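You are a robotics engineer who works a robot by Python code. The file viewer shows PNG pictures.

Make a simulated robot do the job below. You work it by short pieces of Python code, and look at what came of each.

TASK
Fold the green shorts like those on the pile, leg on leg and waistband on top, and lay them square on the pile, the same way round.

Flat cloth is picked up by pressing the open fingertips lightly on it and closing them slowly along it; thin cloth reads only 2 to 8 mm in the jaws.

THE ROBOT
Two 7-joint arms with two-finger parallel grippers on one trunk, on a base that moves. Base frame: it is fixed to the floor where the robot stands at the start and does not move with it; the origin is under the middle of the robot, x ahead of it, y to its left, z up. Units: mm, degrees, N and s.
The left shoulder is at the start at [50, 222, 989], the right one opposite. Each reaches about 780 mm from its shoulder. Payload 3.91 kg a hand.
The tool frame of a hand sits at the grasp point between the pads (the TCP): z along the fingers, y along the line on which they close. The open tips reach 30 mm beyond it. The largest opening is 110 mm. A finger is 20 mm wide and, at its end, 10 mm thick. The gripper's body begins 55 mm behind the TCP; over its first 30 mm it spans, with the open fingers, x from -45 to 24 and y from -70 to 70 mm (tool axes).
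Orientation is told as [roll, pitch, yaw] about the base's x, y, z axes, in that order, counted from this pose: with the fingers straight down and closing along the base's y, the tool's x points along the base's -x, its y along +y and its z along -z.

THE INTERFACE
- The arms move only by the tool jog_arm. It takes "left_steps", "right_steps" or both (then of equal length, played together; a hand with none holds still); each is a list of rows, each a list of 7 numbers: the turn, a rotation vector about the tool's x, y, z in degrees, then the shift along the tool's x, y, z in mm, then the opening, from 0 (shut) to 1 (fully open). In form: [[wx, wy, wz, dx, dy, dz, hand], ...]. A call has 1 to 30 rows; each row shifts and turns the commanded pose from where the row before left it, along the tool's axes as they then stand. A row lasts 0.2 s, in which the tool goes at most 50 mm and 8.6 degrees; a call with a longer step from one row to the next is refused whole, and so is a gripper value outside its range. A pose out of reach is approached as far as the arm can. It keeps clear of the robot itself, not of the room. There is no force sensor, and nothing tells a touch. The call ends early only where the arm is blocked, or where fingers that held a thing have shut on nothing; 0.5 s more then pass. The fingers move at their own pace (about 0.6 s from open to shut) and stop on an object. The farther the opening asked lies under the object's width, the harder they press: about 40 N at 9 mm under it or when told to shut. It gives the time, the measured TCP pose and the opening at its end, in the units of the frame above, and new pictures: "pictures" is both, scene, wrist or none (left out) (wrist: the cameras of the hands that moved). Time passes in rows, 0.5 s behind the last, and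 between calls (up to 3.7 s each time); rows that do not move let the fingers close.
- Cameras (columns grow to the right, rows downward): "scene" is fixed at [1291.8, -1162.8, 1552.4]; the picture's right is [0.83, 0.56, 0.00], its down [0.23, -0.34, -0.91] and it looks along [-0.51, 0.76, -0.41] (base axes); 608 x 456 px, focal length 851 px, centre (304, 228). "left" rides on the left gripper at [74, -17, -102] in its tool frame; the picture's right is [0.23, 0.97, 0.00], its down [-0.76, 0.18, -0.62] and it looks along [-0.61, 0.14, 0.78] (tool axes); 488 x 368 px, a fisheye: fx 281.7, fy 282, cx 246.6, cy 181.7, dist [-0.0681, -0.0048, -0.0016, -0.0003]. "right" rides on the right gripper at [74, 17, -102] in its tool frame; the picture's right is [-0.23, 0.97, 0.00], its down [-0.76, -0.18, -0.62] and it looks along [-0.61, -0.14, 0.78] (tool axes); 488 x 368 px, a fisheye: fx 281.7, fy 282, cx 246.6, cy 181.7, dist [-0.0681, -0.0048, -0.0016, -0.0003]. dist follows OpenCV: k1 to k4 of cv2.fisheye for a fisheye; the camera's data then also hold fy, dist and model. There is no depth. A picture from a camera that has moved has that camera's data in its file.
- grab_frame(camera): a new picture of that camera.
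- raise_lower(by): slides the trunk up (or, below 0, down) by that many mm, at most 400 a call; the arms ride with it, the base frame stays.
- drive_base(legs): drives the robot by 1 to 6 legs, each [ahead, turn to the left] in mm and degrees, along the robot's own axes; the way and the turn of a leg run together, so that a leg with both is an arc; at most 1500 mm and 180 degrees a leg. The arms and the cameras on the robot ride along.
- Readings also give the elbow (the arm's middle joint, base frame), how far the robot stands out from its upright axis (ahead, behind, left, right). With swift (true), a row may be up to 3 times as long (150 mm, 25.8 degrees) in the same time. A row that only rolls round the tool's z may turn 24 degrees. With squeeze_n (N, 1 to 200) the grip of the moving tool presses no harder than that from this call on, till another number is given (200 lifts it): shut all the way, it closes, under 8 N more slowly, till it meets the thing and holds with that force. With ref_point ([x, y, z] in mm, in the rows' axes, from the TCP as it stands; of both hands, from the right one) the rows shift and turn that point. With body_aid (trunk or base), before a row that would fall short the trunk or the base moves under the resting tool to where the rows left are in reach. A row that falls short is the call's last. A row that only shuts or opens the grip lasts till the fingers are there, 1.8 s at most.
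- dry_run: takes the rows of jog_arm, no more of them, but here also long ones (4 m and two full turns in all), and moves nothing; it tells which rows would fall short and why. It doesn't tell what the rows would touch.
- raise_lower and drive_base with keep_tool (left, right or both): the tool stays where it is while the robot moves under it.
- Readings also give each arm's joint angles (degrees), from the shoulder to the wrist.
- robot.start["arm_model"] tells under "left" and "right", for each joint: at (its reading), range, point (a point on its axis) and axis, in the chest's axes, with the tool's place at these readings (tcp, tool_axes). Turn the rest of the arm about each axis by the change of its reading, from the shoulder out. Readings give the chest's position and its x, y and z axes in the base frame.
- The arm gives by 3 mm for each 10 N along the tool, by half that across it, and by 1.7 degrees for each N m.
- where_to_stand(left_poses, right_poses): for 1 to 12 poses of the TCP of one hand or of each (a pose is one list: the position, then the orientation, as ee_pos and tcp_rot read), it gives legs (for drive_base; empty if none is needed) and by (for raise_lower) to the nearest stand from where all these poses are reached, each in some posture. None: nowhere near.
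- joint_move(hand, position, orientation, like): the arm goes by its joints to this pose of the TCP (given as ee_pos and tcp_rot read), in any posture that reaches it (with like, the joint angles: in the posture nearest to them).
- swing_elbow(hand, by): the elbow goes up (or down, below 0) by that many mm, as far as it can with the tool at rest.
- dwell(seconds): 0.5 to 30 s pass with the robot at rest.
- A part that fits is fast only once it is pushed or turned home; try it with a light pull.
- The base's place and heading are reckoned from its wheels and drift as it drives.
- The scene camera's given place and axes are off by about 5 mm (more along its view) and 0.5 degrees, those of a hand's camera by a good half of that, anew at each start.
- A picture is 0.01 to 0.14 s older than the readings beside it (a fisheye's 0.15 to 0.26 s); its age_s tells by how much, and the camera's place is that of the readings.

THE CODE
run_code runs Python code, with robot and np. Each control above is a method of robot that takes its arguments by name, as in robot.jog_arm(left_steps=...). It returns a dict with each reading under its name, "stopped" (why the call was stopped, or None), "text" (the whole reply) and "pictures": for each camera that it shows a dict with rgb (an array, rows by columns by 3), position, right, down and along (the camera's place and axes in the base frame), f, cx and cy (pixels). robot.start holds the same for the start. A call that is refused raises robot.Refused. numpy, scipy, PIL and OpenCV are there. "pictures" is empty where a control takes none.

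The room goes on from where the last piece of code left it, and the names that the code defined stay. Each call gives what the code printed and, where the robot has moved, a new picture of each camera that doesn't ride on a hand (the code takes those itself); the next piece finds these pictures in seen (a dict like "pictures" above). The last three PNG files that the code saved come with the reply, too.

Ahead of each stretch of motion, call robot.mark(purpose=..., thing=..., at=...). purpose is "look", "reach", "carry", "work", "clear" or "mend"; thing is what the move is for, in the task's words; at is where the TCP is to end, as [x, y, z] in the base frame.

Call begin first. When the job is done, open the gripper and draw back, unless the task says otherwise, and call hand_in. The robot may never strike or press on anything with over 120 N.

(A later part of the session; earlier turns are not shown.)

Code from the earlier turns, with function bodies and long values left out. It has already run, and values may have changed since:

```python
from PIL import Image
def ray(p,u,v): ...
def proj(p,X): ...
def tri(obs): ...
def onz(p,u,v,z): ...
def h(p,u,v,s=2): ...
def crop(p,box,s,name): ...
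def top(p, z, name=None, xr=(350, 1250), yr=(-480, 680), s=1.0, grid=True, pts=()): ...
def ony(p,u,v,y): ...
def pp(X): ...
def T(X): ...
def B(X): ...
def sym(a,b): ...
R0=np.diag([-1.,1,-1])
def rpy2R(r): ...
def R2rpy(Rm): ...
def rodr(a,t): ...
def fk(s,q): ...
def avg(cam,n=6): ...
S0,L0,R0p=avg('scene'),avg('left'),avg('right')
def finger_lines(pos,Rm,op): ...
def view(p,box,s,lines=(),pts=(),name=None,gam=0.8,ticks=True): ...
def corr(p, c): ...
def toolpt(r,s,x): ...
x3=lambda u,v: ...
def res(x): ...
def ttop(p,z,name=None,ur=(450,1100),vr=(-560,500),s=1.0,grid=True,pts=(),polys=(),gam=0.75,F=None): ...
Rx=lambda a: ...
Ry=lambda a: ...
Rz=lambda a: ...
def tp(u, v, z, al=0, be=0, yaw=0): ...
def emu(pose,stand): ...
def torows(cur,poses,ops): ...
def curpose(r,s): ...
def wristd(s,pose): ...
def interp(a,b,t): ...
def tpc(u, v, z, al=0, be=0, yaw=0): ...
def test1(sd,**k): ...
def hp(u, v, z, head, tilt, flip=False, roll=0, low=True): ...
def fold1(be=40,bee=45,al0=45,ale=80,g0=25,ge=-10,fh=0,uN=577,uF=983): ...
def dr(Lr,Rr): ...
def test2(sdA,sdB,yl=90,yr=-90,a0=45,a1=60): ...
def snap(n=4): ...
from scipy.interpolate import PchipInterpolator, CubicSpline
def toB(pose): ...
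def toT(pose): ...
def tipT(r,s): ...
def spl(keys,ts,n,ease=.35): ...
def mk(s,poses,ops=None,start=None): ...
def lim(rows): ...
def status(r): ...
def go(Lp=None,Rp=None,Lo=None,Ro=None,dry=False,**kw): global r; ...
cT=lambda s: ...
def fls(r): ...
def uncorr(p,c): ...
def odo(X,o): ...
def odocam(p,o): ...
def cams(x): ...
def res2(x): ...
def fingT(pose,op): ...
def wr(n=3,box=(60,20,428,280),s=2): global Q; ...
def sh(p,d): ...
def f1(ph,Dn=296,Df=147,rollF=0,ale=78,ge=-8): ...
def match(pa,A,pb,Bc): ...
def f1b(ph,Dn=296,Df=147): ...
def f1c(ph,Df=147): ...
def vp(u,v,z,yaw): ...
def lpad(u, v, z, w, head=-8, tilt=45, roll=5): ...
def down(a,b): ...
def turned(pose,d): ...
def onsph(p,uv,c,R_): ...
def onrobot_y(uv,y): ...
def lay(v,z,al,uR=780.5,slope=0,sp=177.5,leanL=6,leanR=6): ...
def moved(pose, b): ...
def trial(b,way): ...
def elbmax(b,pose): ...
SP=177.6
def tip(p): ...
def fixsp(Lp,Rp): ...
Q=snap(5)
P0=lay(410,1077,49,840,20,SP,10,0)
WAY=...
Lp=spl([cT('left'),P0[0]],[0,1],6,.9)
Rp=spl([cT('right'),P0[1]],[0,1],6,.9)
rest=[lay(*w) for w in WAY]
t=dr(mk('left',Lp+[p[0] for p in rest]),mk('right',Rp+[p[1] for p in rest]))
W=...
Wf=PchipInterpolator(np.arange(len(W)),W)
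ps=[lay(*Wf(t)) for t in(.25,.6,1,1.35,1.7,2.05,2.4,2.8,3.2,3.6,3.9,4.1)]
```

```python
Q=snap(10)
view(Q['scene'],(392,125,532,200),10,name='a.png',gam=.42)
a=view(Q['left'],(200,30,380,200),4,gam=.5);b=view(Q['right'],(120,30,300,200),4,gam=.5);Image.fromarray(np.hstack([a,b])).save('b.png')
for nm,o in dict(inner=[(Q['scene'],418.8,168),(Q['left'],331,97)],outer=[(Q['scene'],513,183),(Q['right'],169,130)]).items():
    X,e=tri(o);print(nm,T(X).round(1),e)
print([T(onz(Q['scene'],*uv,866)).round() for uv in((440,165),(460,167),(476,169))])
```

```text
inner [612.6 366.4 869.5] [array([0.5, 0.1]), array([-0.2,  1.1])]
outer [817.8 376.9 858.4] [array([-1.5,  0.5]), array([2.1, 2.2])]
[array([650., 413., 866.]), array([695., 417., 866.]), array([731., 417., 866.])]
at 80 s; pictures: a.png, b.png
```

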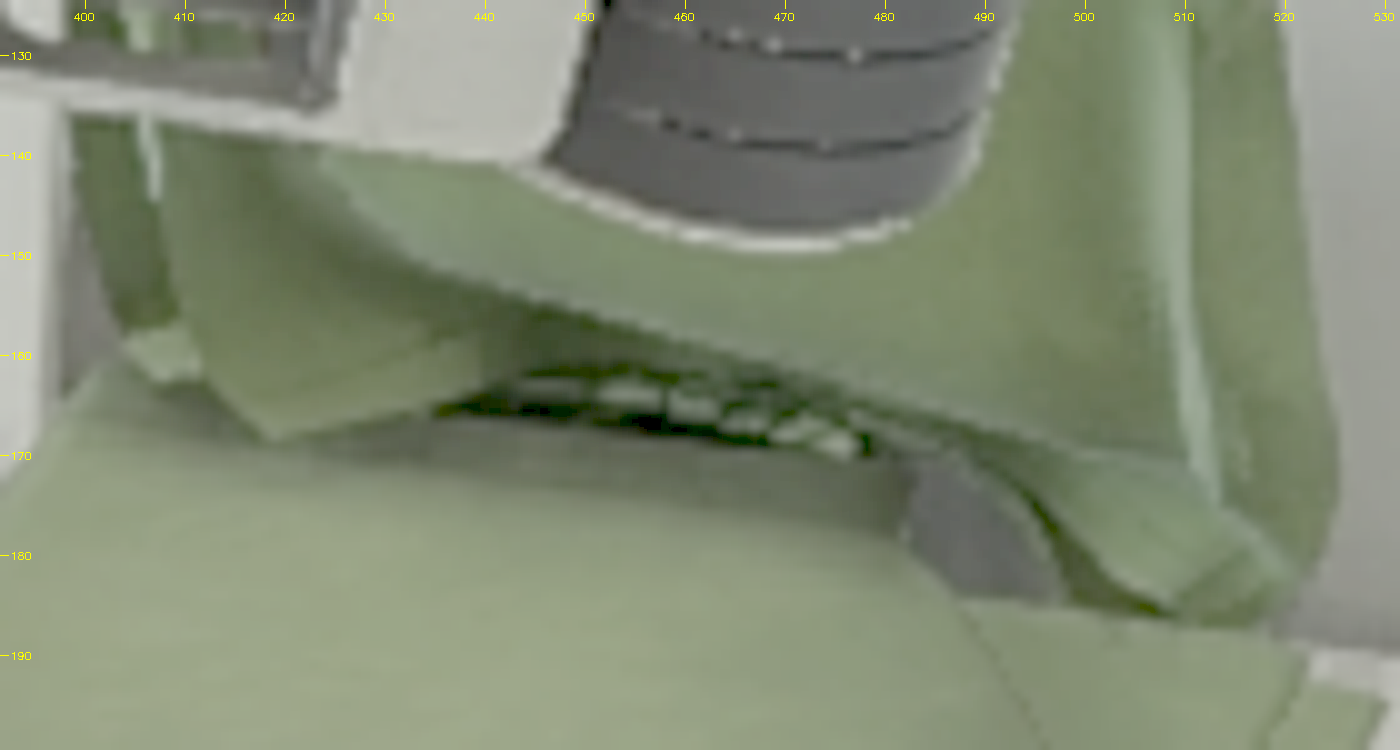

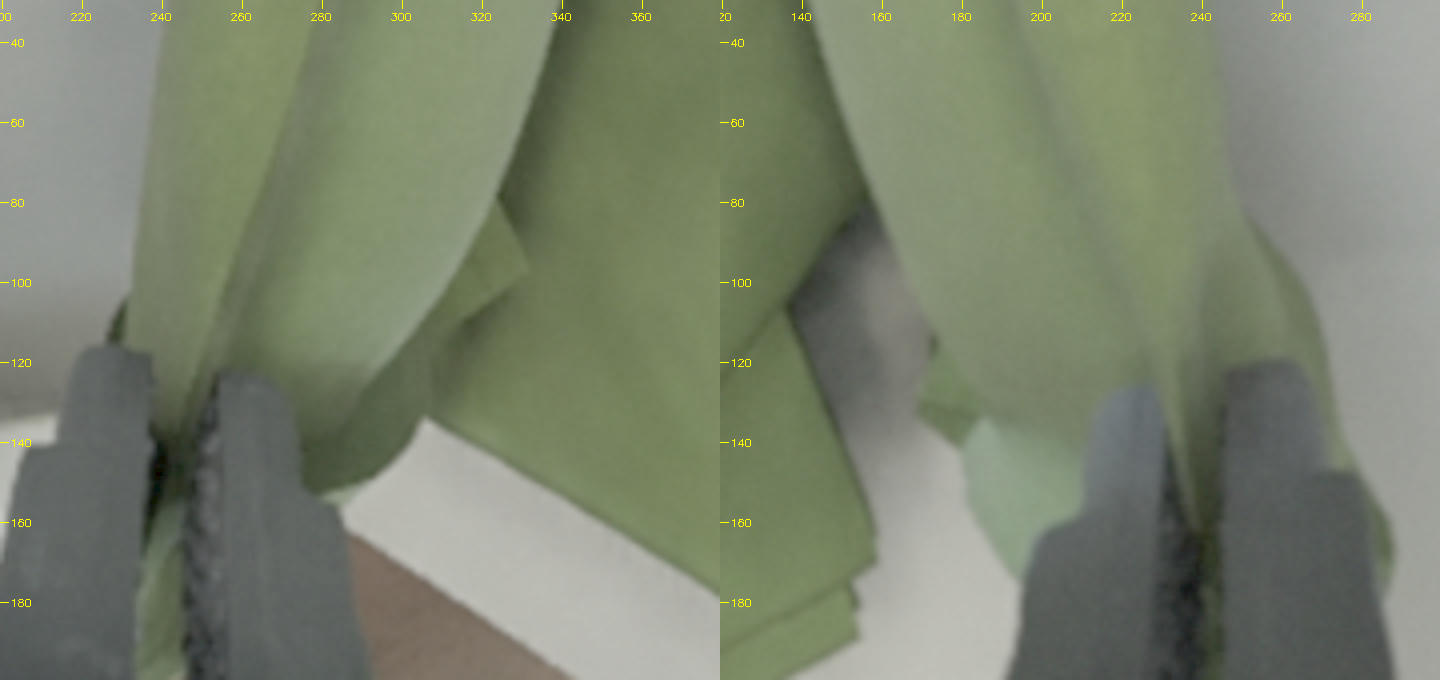

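```python
ps=[lay(*Wf(t)) for t in(4.2,4.45,4.75,5.05,5.35,5.65,5.95,6.3,6.65,6.9,7.0)]
go([p[0] for p in ps],[p[1] for p in ps])
wr(n=3,box=(0,0,488,330))
view(Q['scene'],(340,80,570,260),5,name='a.png',gam=.6)
```

```text
t 82.8 stopped None chest [322.1, -44.1, 1190.4]
left tip [604.4 195.2 898.4] meas-cmd [0.4 0.4 0.5] rot [-0.2  0.2 -0.1] open 7.0 elbow [ 420.  204. 1174.] q [88.7, -20.8, -121.8, 85.9, -124.1, 102.2, 57.4]
right tip [781.4 195.4 898.1] meas-cmd [-0.2  0.4  0.1] rot [ 0.  -0.1  0.1] open 5.2 elbow [ 792. -261. 1105.] q [54.5, 62.6, -76.6, 100.8, -96.1, 20.5, -101.5]
at 83 s; pictures: scene, w.png, a.png
```

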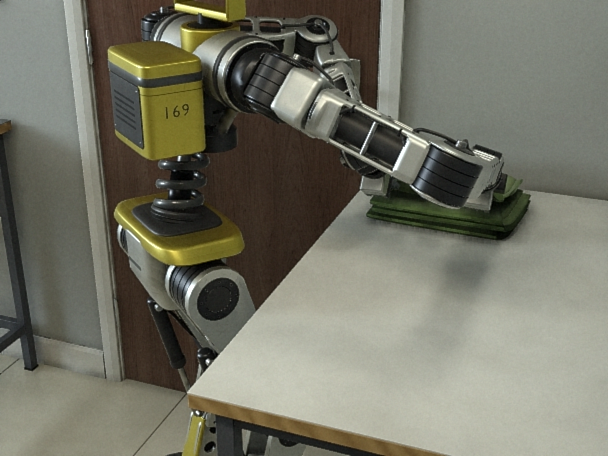

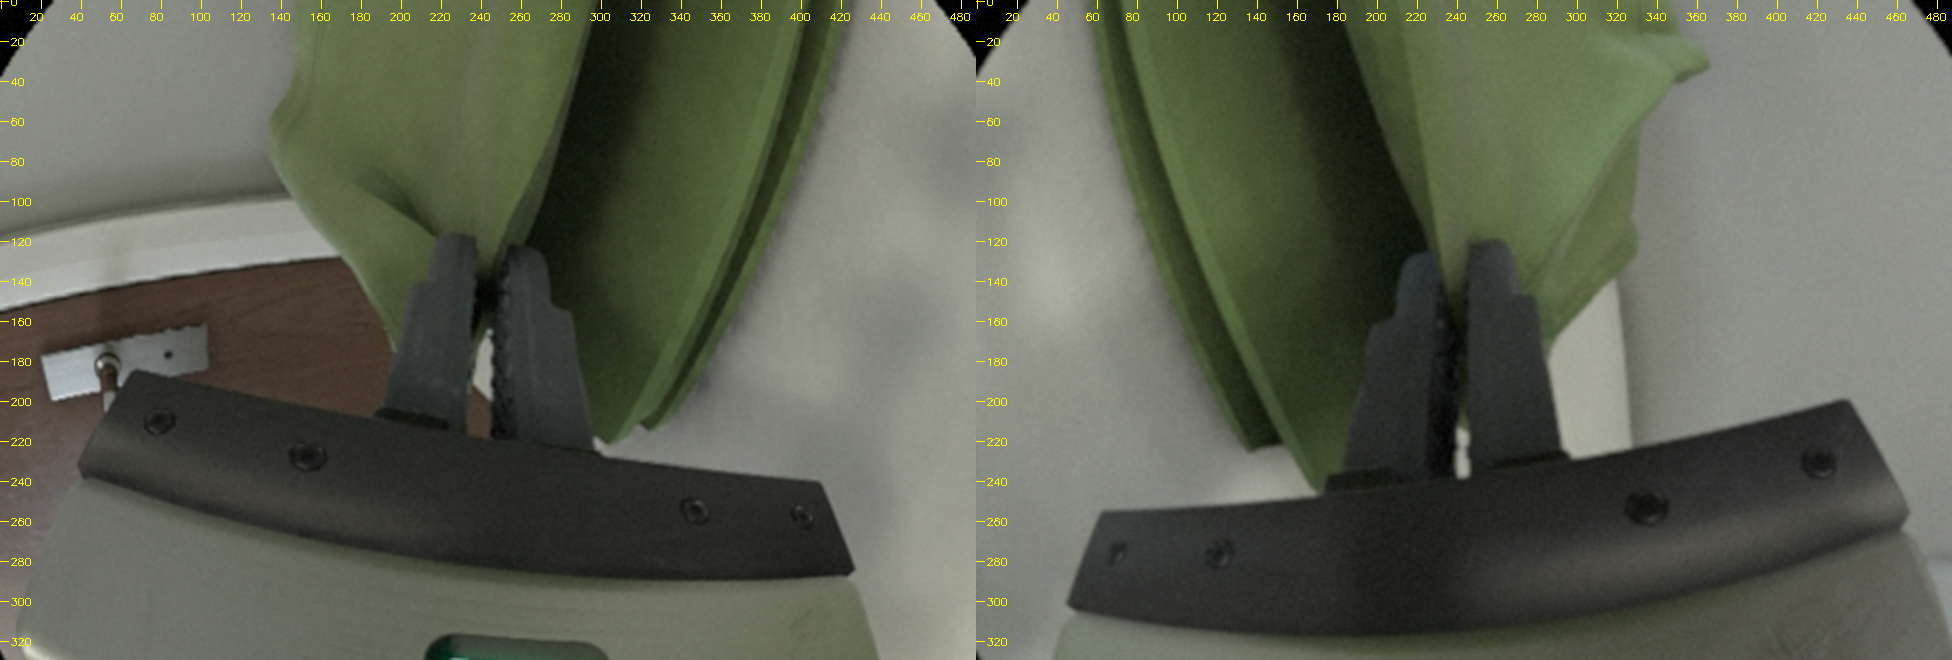

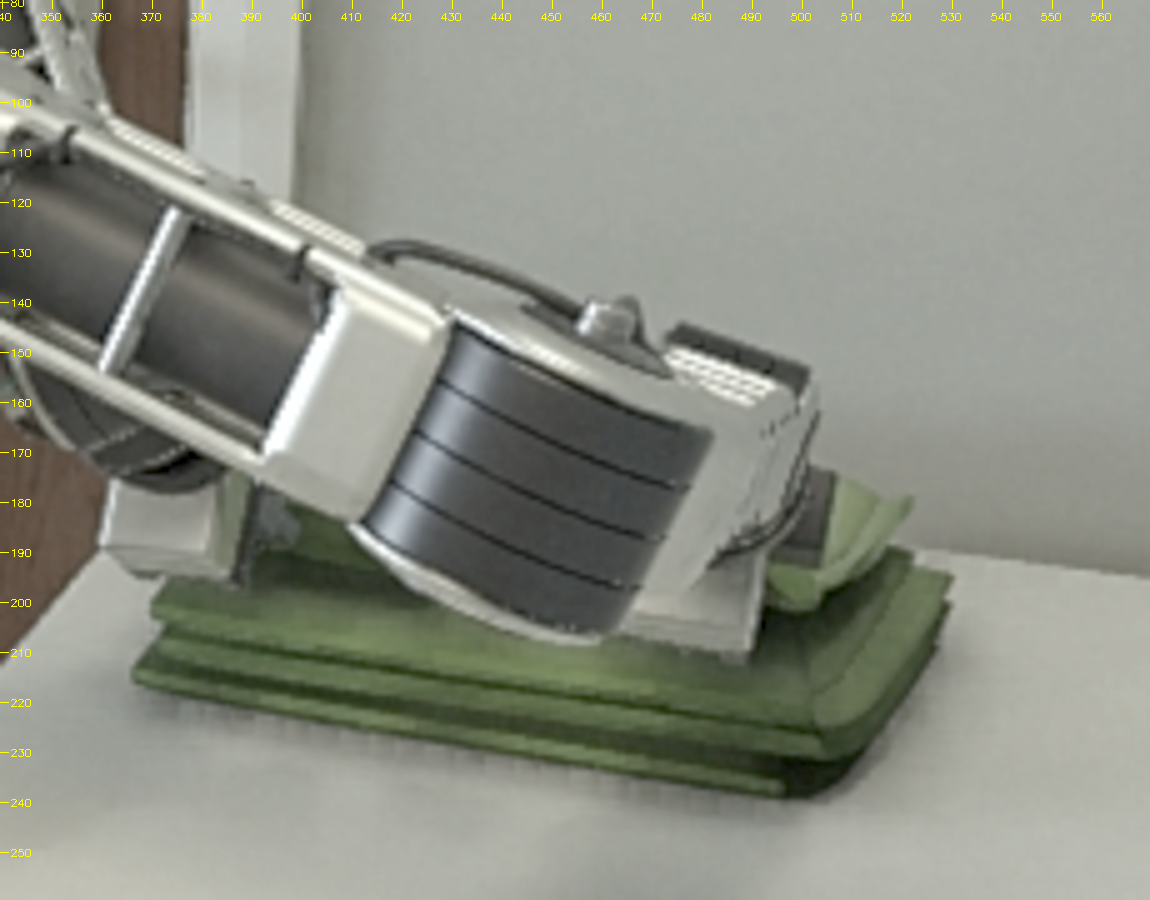

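```python
for nm,o in dict(hem=[(Q['scene'],521.5,179),(Q['right'],330,125)],hem2=[(Q['scene'],521.5,179),(Q['right'],329,108)]).items():
    X,e=tri(o);print(nm,T(X).round(1),e)
print([T(onz(Q['scene'],500,201,z)).round() for z in(885,895,905)])
def rel(v,z,al,w,uR=783):
    ps=lay(v,z,al,uR,0,SP);d=np.array([0,np.cos(np.radians(al)),np.sin(np.radians(al))])*(w-6)/2
    return sh(ps[0],d),sh(ps[1],d)
fin=[rel(186,891,55.5,6,782),rel(178,885,56,6,782.5),rel(174,882,56,6)]
out=[rel(174,882,56,18),rel(173,883,56,30),rel(163,889,55,36),rel(150,899,51,40),rel(138,915,44,44),rel(132,940,36,48),rel(132,970,28,52),rel(135,1000,22,56)]
print(dr(mk('left',[p[0] for p in fin+out]),mk('right',[p[1] for p in fin+out])))
```

```text
hem [841.1 345.4 884. ] [array([ 0., -0.]), array([-0.1, -0. ])]
hem2 [837.2 383.9 869.2] [array([-0.,  0.]), array([0.1, 0. ])]
[array([818., 203., 885.]), array([821., 179., 895.]), array([824., 155., 905.])]
every row is in reach
at 83 s; pictures: scene
```

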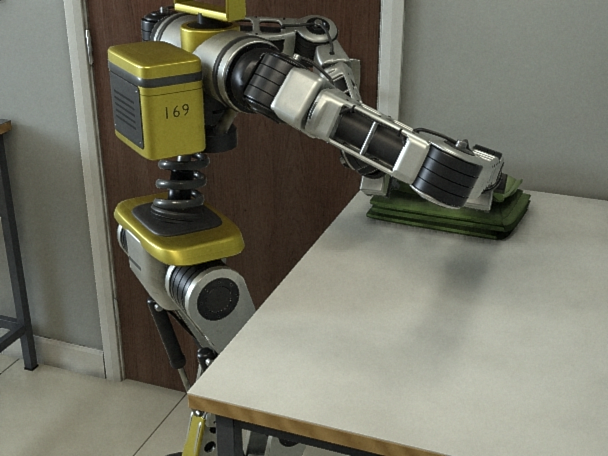

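```python
fin=[rel(187,892,55.5,6,783),rel(179,886,56,6,784.5),rel(174,882,56,6,785)]
out=[rel(*a,785) for a in[(174,882,56,18),(173,883,56,30),(165,888,55,36),(153,897,52,40),(141,911,46,44),(134,935,38,48),(132,963,30,52),(133,985,25,56),(134,995,23,56)]]
print(dr(mk('left',[p[0] for p in fin+out]),mk('right',[p[1] for p in fin+out])))
go([p[0] for p in fin],[p[1] for p in fin])
robot.mark(purpose='clear',thing='folded green shorts on the pile',at=[float(a) for a in toB(out[-1][1])[0]])
ws=[18,30,36,40,44,48,52,56,56]
go([p[0] for p in out],[p[1] for p in out],ws,ws)
wr(n=4,box=(0,0,488,330))
view(Q['scene'],(340,100,570,260),5,name='a.png',gam=.6)
```

```text
every row is in reach
t 83.9 stopped None chest [321.8, -44.2, 1189.4]
left tip [607.3 174.9 883.4] meas-cmd [-0.2  0.8  1.3] rot [ 0.2 -0.1  0.4] open 7.3 elbow [ 425.  189. 1145.] q [82.6, -23.7, -121.3, 81.5, -128.4, 106.0, 56.1]
right tip [784.1 174.7 882.9] meas-cmd [-1.   0.5  0.9] rot [ 0.  -0.1  0. ] open 5.2 elbow [ 789. -277. 1104.] q [50.9, 65.5, -76.6, 101.4, -89.7, 16.5, -110.0]
t 86.2 stopped None chest [322.1, -44.3, 1189.2]
left tip [ 607.2  157.  1005.3] meas-cmd [-0.3 -0.1  0.6] rot [-0.   0.2 -0. ] open 56.2 elbow [ 372.  268. 1217.] q [95.5, -4.8, -91.5, 94.9, -105.1, 99.8, 44.2]
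right tip [ 785.   157.4 1005.8] meas-cmd [-0.1  0.4  1.1] rot [-0.   0.   0.2] open 56.4 elbow [ 809. -214. 1167.] q [81.1, 57.4, -74.8, 99.8, -89.0, 75.0, -87.1]
at 86 s; pictures: scene, w.png, a.png
```

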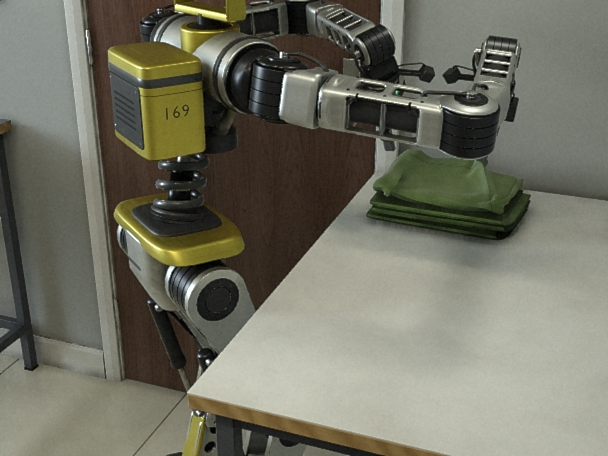

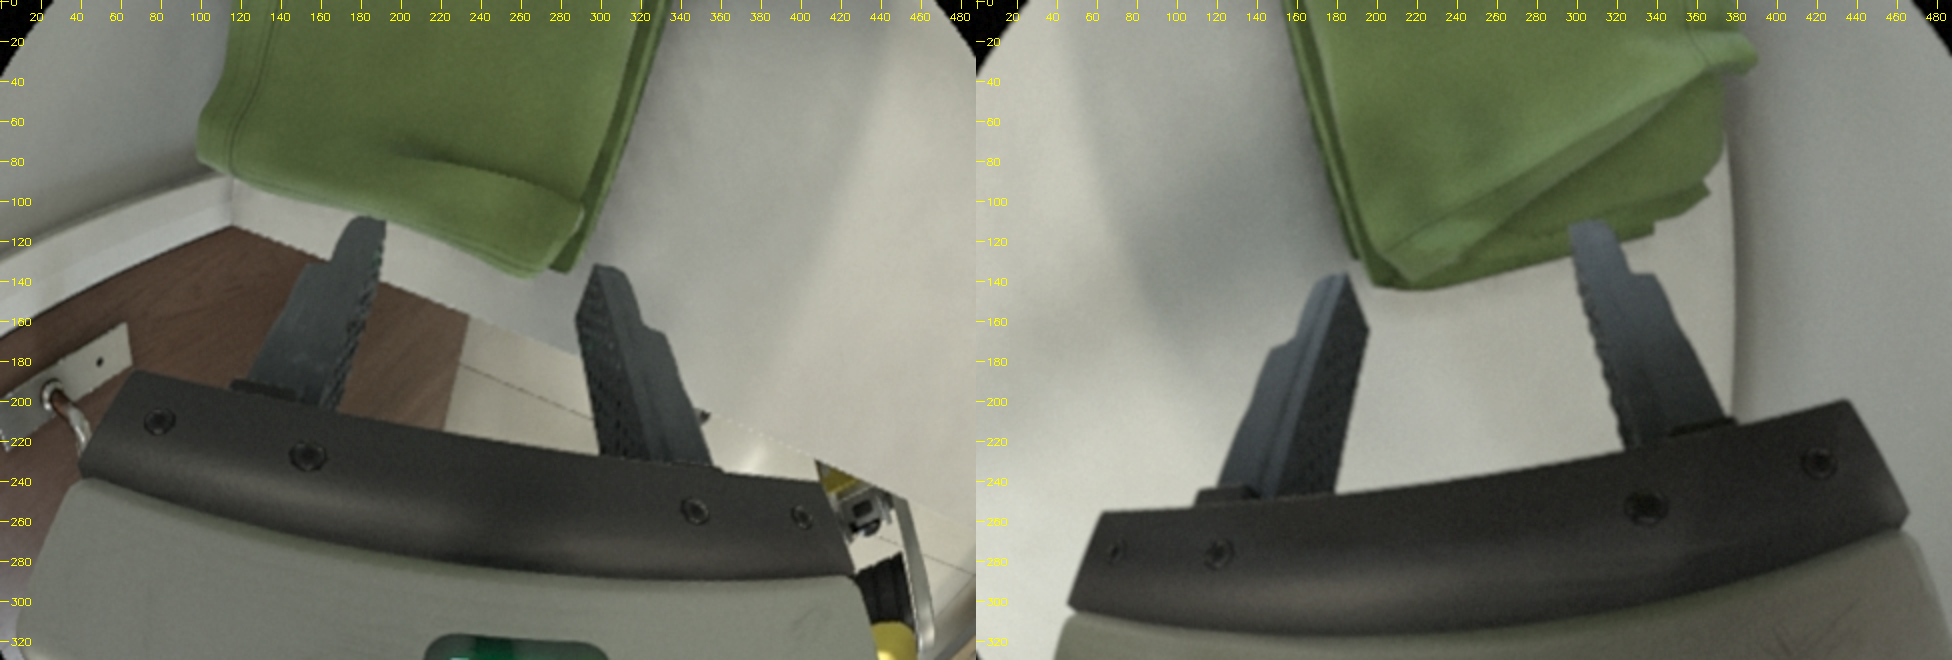

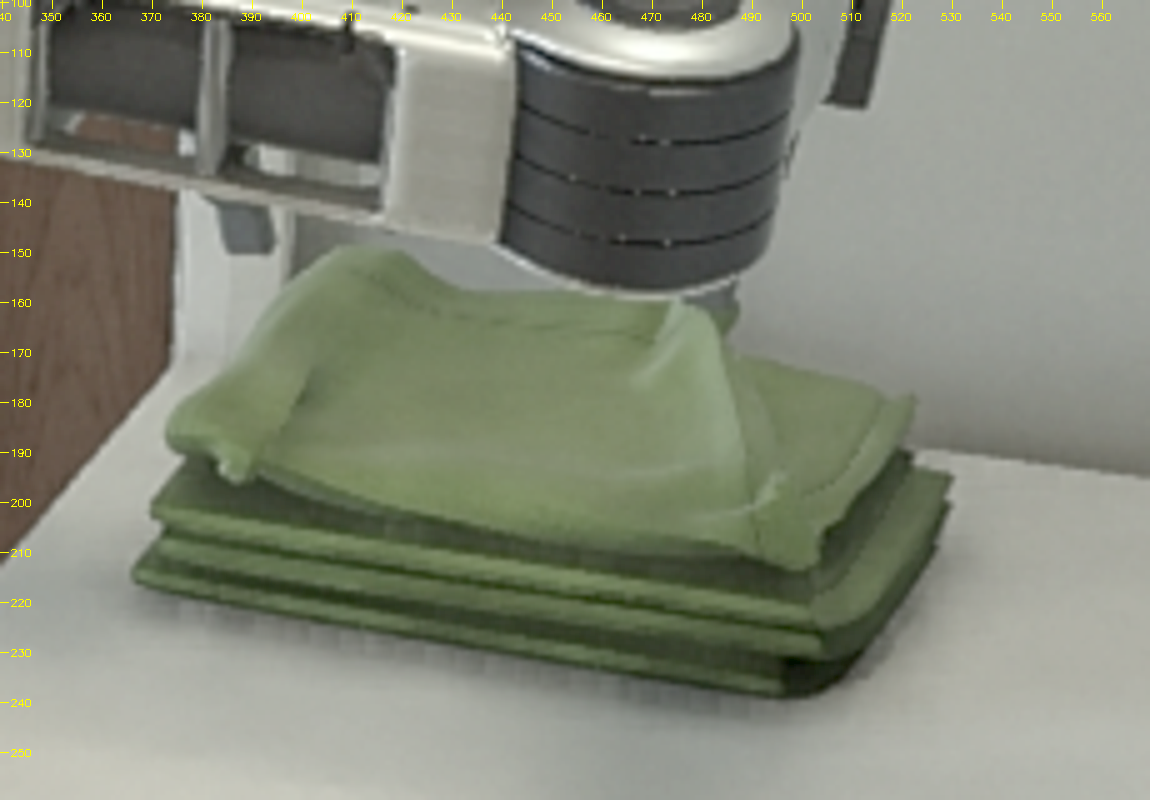

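```python
Q=snap(10);Q6=Q
view(Q['scene'],(355,135,545,245),8,name='a.png',gam=.55)
a=view(Q['left'],(80,0,350,170),3,gam=.6);b=view(Q['right'],(140,0,410,170),3,gam=.6);Image.fromarray(np.hstack([a,b])).save('b.png')
PILE=[(559,150),(559,415),(751,414),(752,378),(800,285),(832,185),(835,150),(559,150)];PILE2=[(770,349),(847,349),(835,150)]
k=dict(s=1.6,vr=(110,470),ur=(510,900),gam=.6,polys=[PILE,PILE2])
Image.fromarray(np.hstack([ttop(Q[c],882,**k) for c in('left','right','scene')])).save('c.png')
for nm,o in dict(wc=[(Q['scene'],475,159.5),(Q['right'],389,27)],hem=[(Q['scene'],522,179),(Q['right'],363,89)],foldout=[(Q['scene'],501,213),(Q['right'],217,139)],foldL=[(Q['scene'],387,196),(Q['left'],291,104)],foldLc=[(Q['scene'],373,186),(Q['left'],268,138)],wl=[(Q['scene'],410,148.7),(Q['left'],99,72)]).items():
    X,e=tri(o);print(nm,T(X).round(1),e)
```

```text
wc [740.2 395.3 902. ] [array([ 4.5, -1.9]), array([-5.3, -7. ])]
hem [837.1 371.2 872.1] [array([-1.3,  0.8]), array([1.6, 1.8])]
foldout [830.  166.1 876.7] [array([ 1.4, -0.5]), array([-1.7, -2.2])]
foldL [599.6 154.2 880.5] [array([1.1, 0.3]), array([-0.4,  2.3])]
foldLc [564.5 164.2 893.9] [array([0.4, 0.2]), array([-0.2,  0.8])]
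wl [582.1 400.2 900.3] [array([0.8, 0.1]), array([-0. ,  1.3])]
at 86 s; pictures: a.png, b.png, c.png
```

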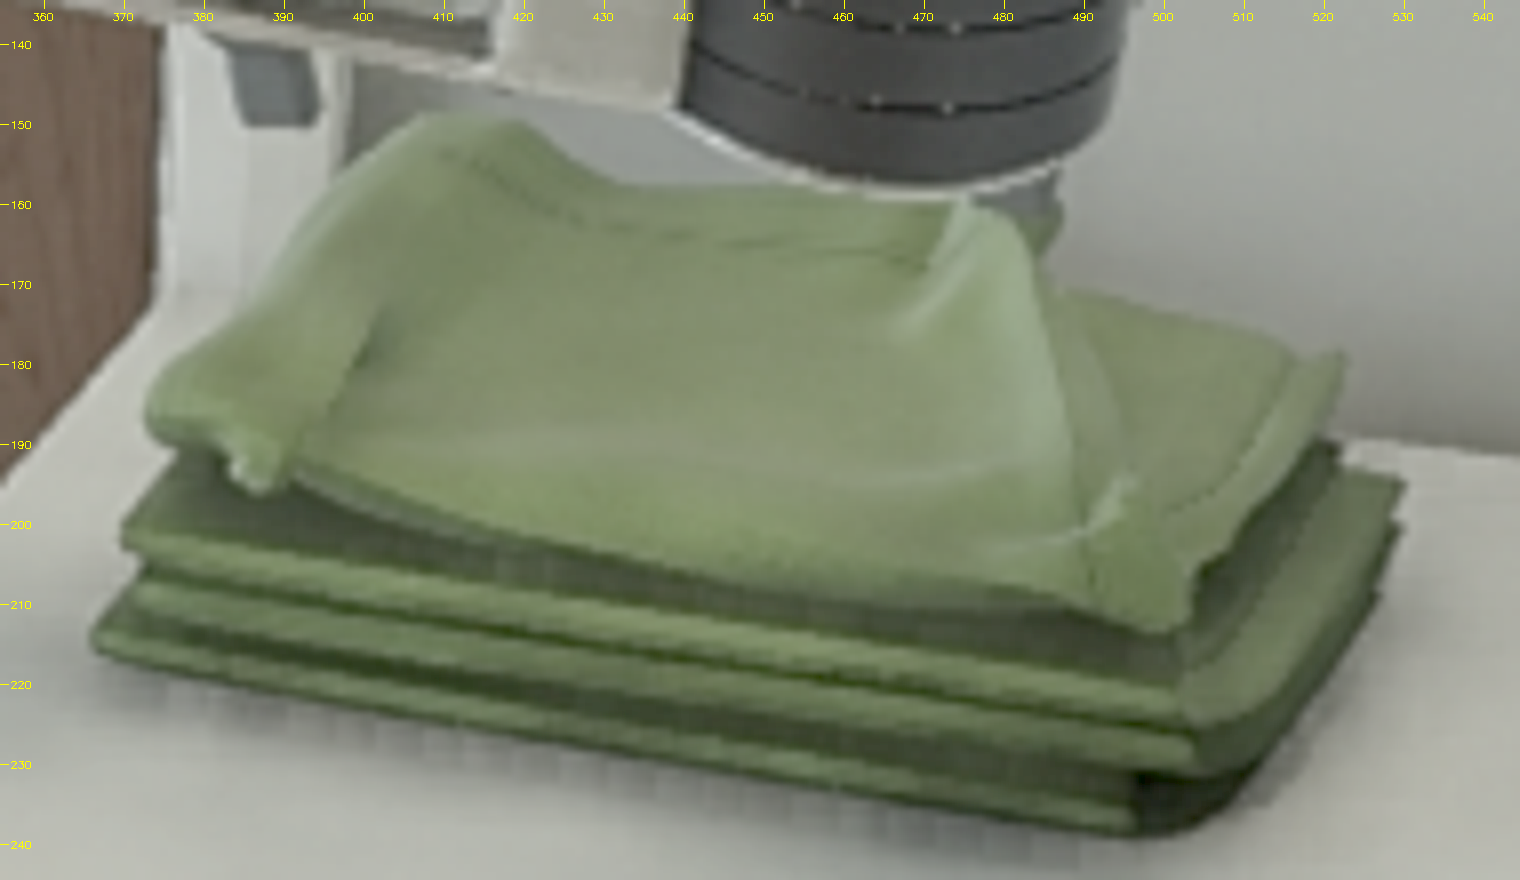

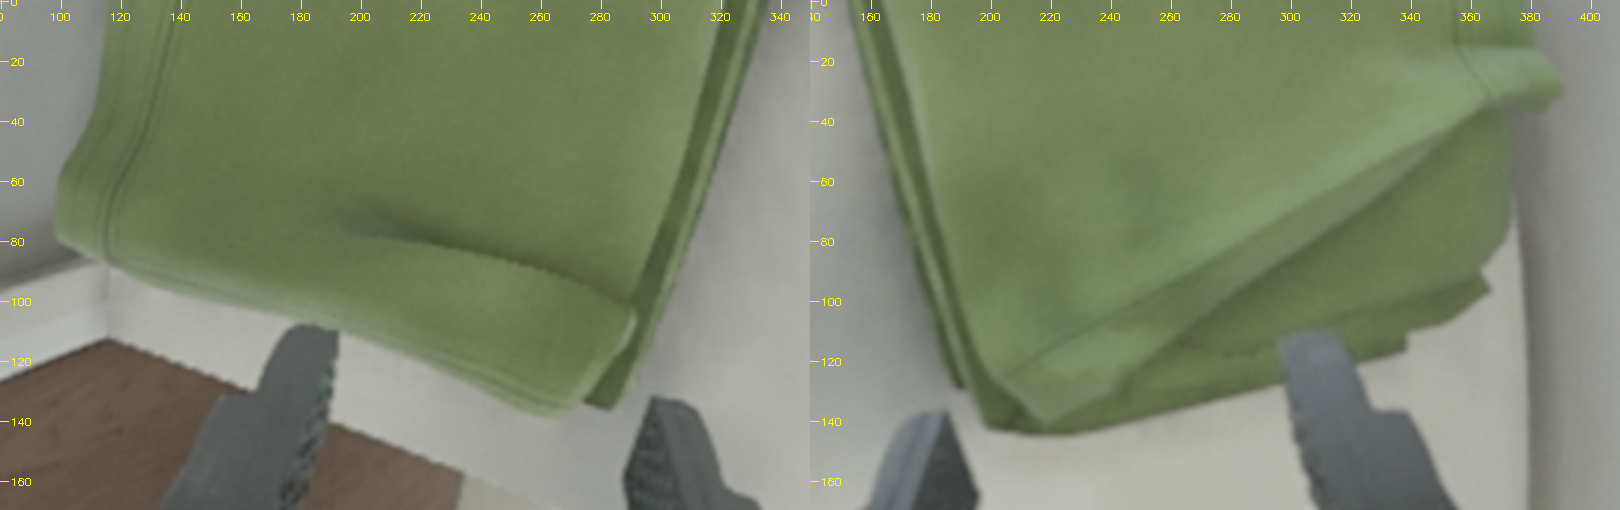

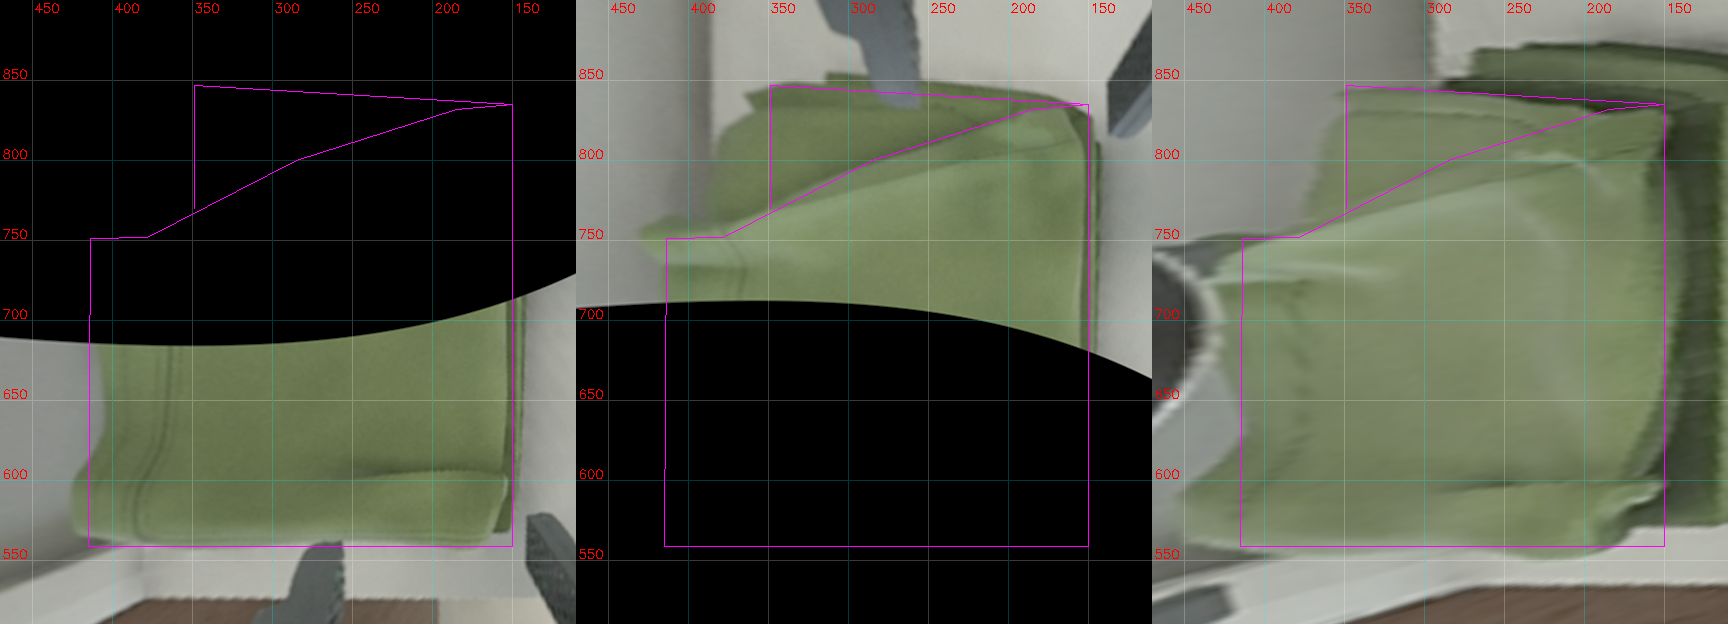

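```python
LB=hp(455,215,1000,22,28,flip=True,low=False);RB=tp(715,-40,1110,8,0,-5)
robot.mark(purpose='clear',thing='folded green shorts on the pile',at=[float(a) for a in toB(LB)[0]])
l0,r0=cT('left'),cT('right')
n=21
Lm=(np.array([520,175,1060.]),Rx(10)@Ry(-14)@Rz(100)@R0)
Lp=spl([l0,Lm,LB],[0,.5,1],n,.15);Rp=spl([r0,RB],[0,1],12,.6);Rp=Rp+[Rp[-1]]*(n-12)
ws=list(np.interp(np.arange(n),[0,7],[62,110]))
print(lim(mk('left',Lp)),lim(mk('right',Rp)));t=dr(mk('left',Lp,ws),mk('right',Rp,ws));print(t)
if 'every row' in t:
    go(Lp,Rp,ws,ws)
    Q=snap(8)
    view(Q['left'],(0,0,488,260),3,name='b.png',gam=.55)
    view(Q['scene'],(355,135,545,245),8,name='a.png',gam=.55)
```

```text
(np.float64(8.1), np.float64(9.1)) (np.float64(1.8), np.float64(24.7))
every row is in reach
t 90.9 stopped None chest [322.1, -44.4, 1189.5]
left tip [ 455.4  214.8 1000.5] meas-cmd [ 0.4 -0.1  0.5] rot [-0.  -0.1  0.4] open 110.0 elbow [ 136.  357. 1222.] q [98.9, 45.1, -97.5, 141.4, -113.4, 73.5, -110.1]
right tip [ 715.   -39.8 1110.1] meas-cmd [-0.1  0.2  0.1] rot [-0.  -0.2  0.1] open 110.0 elbow [ 786. -324. 1209.] q [99.1, 78.6, -66.5, 130.6, -69.2, 105.2, -66.0]
at 91 s; pictures: scene, b.png, a.png
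```

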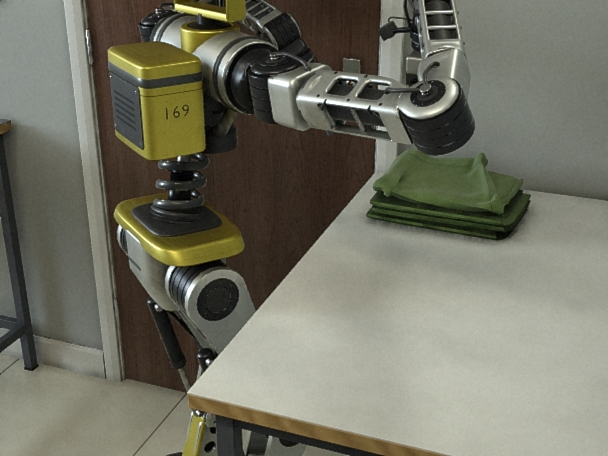

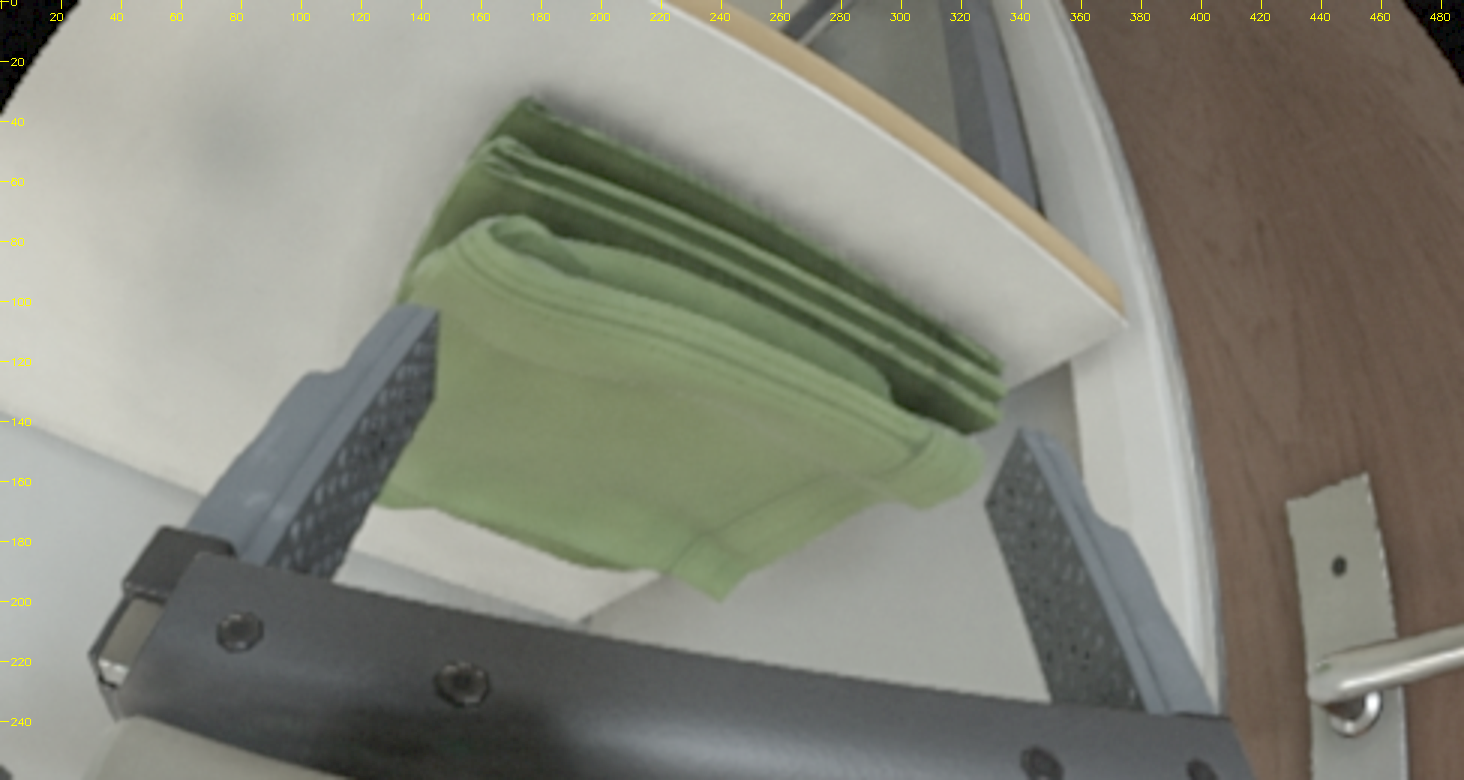

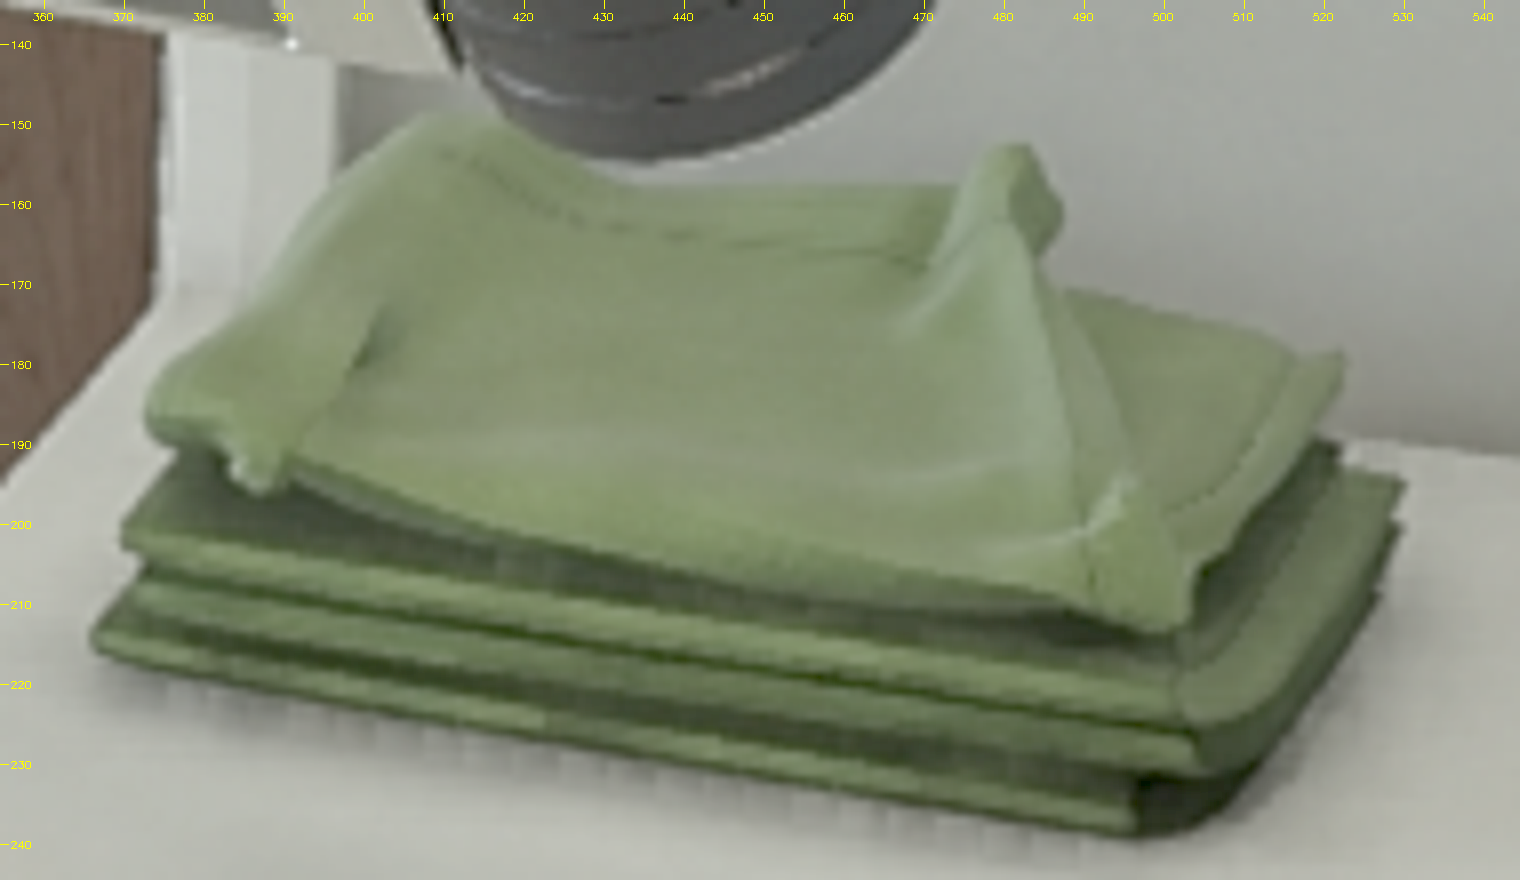

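```python
for nm,o in dict(wcorner=[(Q['scene'],481.5,152.7),(Q6['right'],389,27),(Q['left'],240,200)],wleft=[(Q['scene'],410,148.7),(Q6['left'],99,72),(Q['left'],320,163)],seam_mid=[(Q['scene'],471,167.3),(Q6['right'],355,15),(Q['left'],238,176)]).items():
    X,e=tri(o);print(nm,T(X).round(1),e)
a=ttop(Q['left'],882,s=2,vr=(110,470),ur=(500,900),gam=.55,polys=[PILE,PILE2]);Image.fromarray(a).save('a.png')
d=np.abs(Q['scene']['rgb'][215:245,360:535].astype(float)-S0['rgb'][215:245,360:535]).mean(2)
Image.fromarray(np.vstack([view(S0,(355,195,545,245),6,gam=.55),view(Q['scene'],(355,195,545,245),6,gam=.55)])).save('b.png')
```

```text
wcorner [746.6 384.3 917.8] [array([0.7, 0.1]), array([-0.5, -1.3]), array([-0.1,  0.3])]
wleft [579.9 408.2 896.4] [array([0.6, 0.5]), array([-1.6,  1.5]), array([-0.7, -0.6])]
seam_mid [730.2 364.2 885. ] [array([0.7, 1.5]), array([ 1. , -2.4]), array([-0.8,  1. ])]
at 91 s; pictures: a.png, b.png
```

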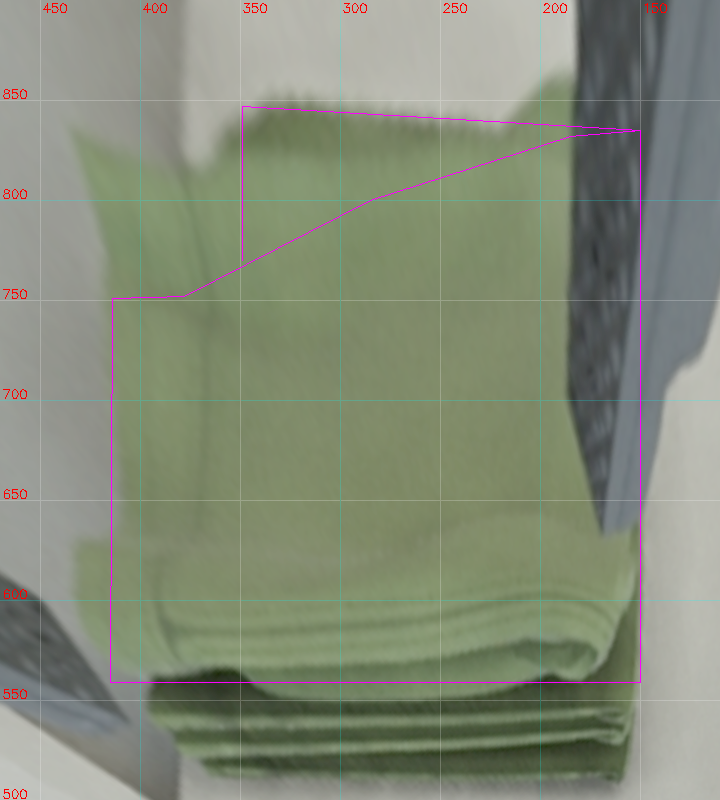

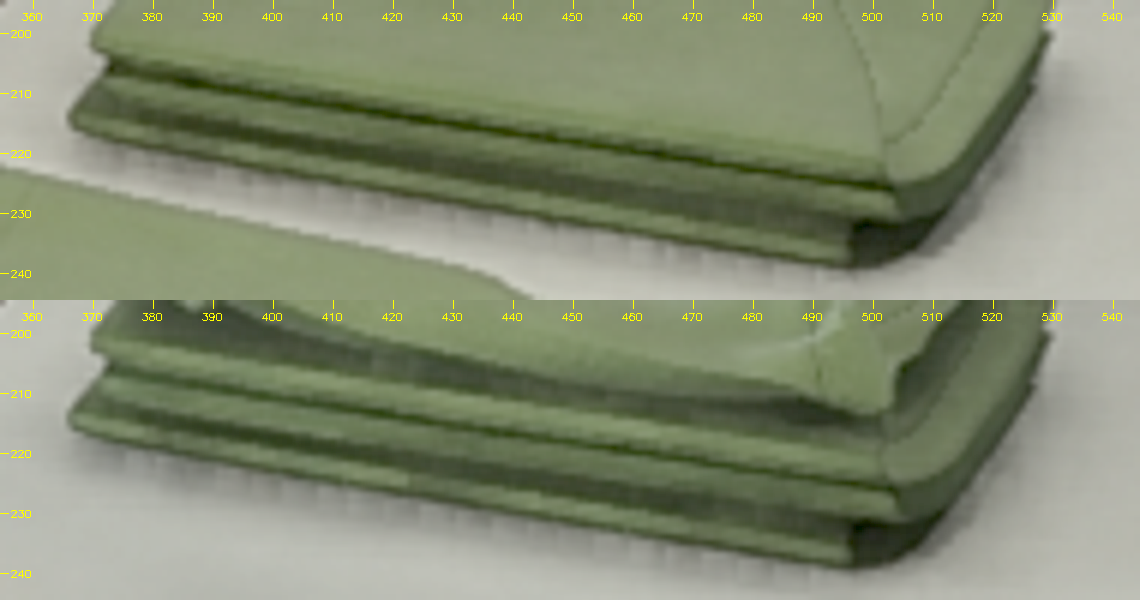

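```python
def pat(u,v,z,al=38):
    Rm=Rx(al)@R0;n_=np.array([0,np.cos(np.radians(al)),np.sin(np.radians(al))])
    return np.array([u,v,z],float)+10*n_-30*Rm[:,2],Rm
robot.mark(purpose='mend',thing='waistband corner that stands up',at=[float(a) for a in toB(pat(757,390,880))[0]])
r0=cT('right')
app=spl([r0,pat(716,290,1000,33),pat(720,390,916)],[0,.62,1],14,.5)
stroke=[pat(*a) for a in[(730,390,912),(740,390,907),(749,390,899),(755,390,890),(757,390,883),(757,390,880),(757,390,880),(757,389,890),(757,384,915),(756,372,945),(754,360,962)]]
ws=list(np.interp(np.arange(14),[0,10],[100,0]))+[0]*len(stroke)
ws=[0 if w<14 else w for w in ws]
t=robot.dry_run(right_steps=mk('right',app+stroke,ws))['text'];print(t,lim(mk('right',app+stroke)))
if 'every row' in t:
    go(None,app+stroke,None,ws)
    Q=snap(6)
    view(Q['left'],(100,20,400,240),4,name='b.png',gam=.55)
    view(Q['right'],(0,0,488,260),3,name='c.png',gam=.55)
    view(Q['scene'],(355,115,545,245),7,name='a.png',gam=.55)
```

```text
every row is in reach (np.float64(3.7), np.float64(47.3))
t 96.4 stopped None chest [322.0, -44.2, 1188.6]
left tip [ 455.4  215.1 1000.5] meas-cmd [0.4 0.2 0.5] rot [-0.1 -0.   0.1] open 110.0 elbow [ 136.  357. 1221.] q [99.0, 45.0, -97.3, 141.3, -113.1, 73.7, -109.9]
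right tip [754.2 368.1 969. ] meas-cmd [0.1 0.3 0.8] rot [-0.  -0.   0.2] open 0.0 elbow [ 763.  -56. 1134.] q [77.7, 24.8, -77.7, 69.2, -107.2, 54.8, -82.9]
at 96 s; pictures: scene, b.png, c.png, a.png
```

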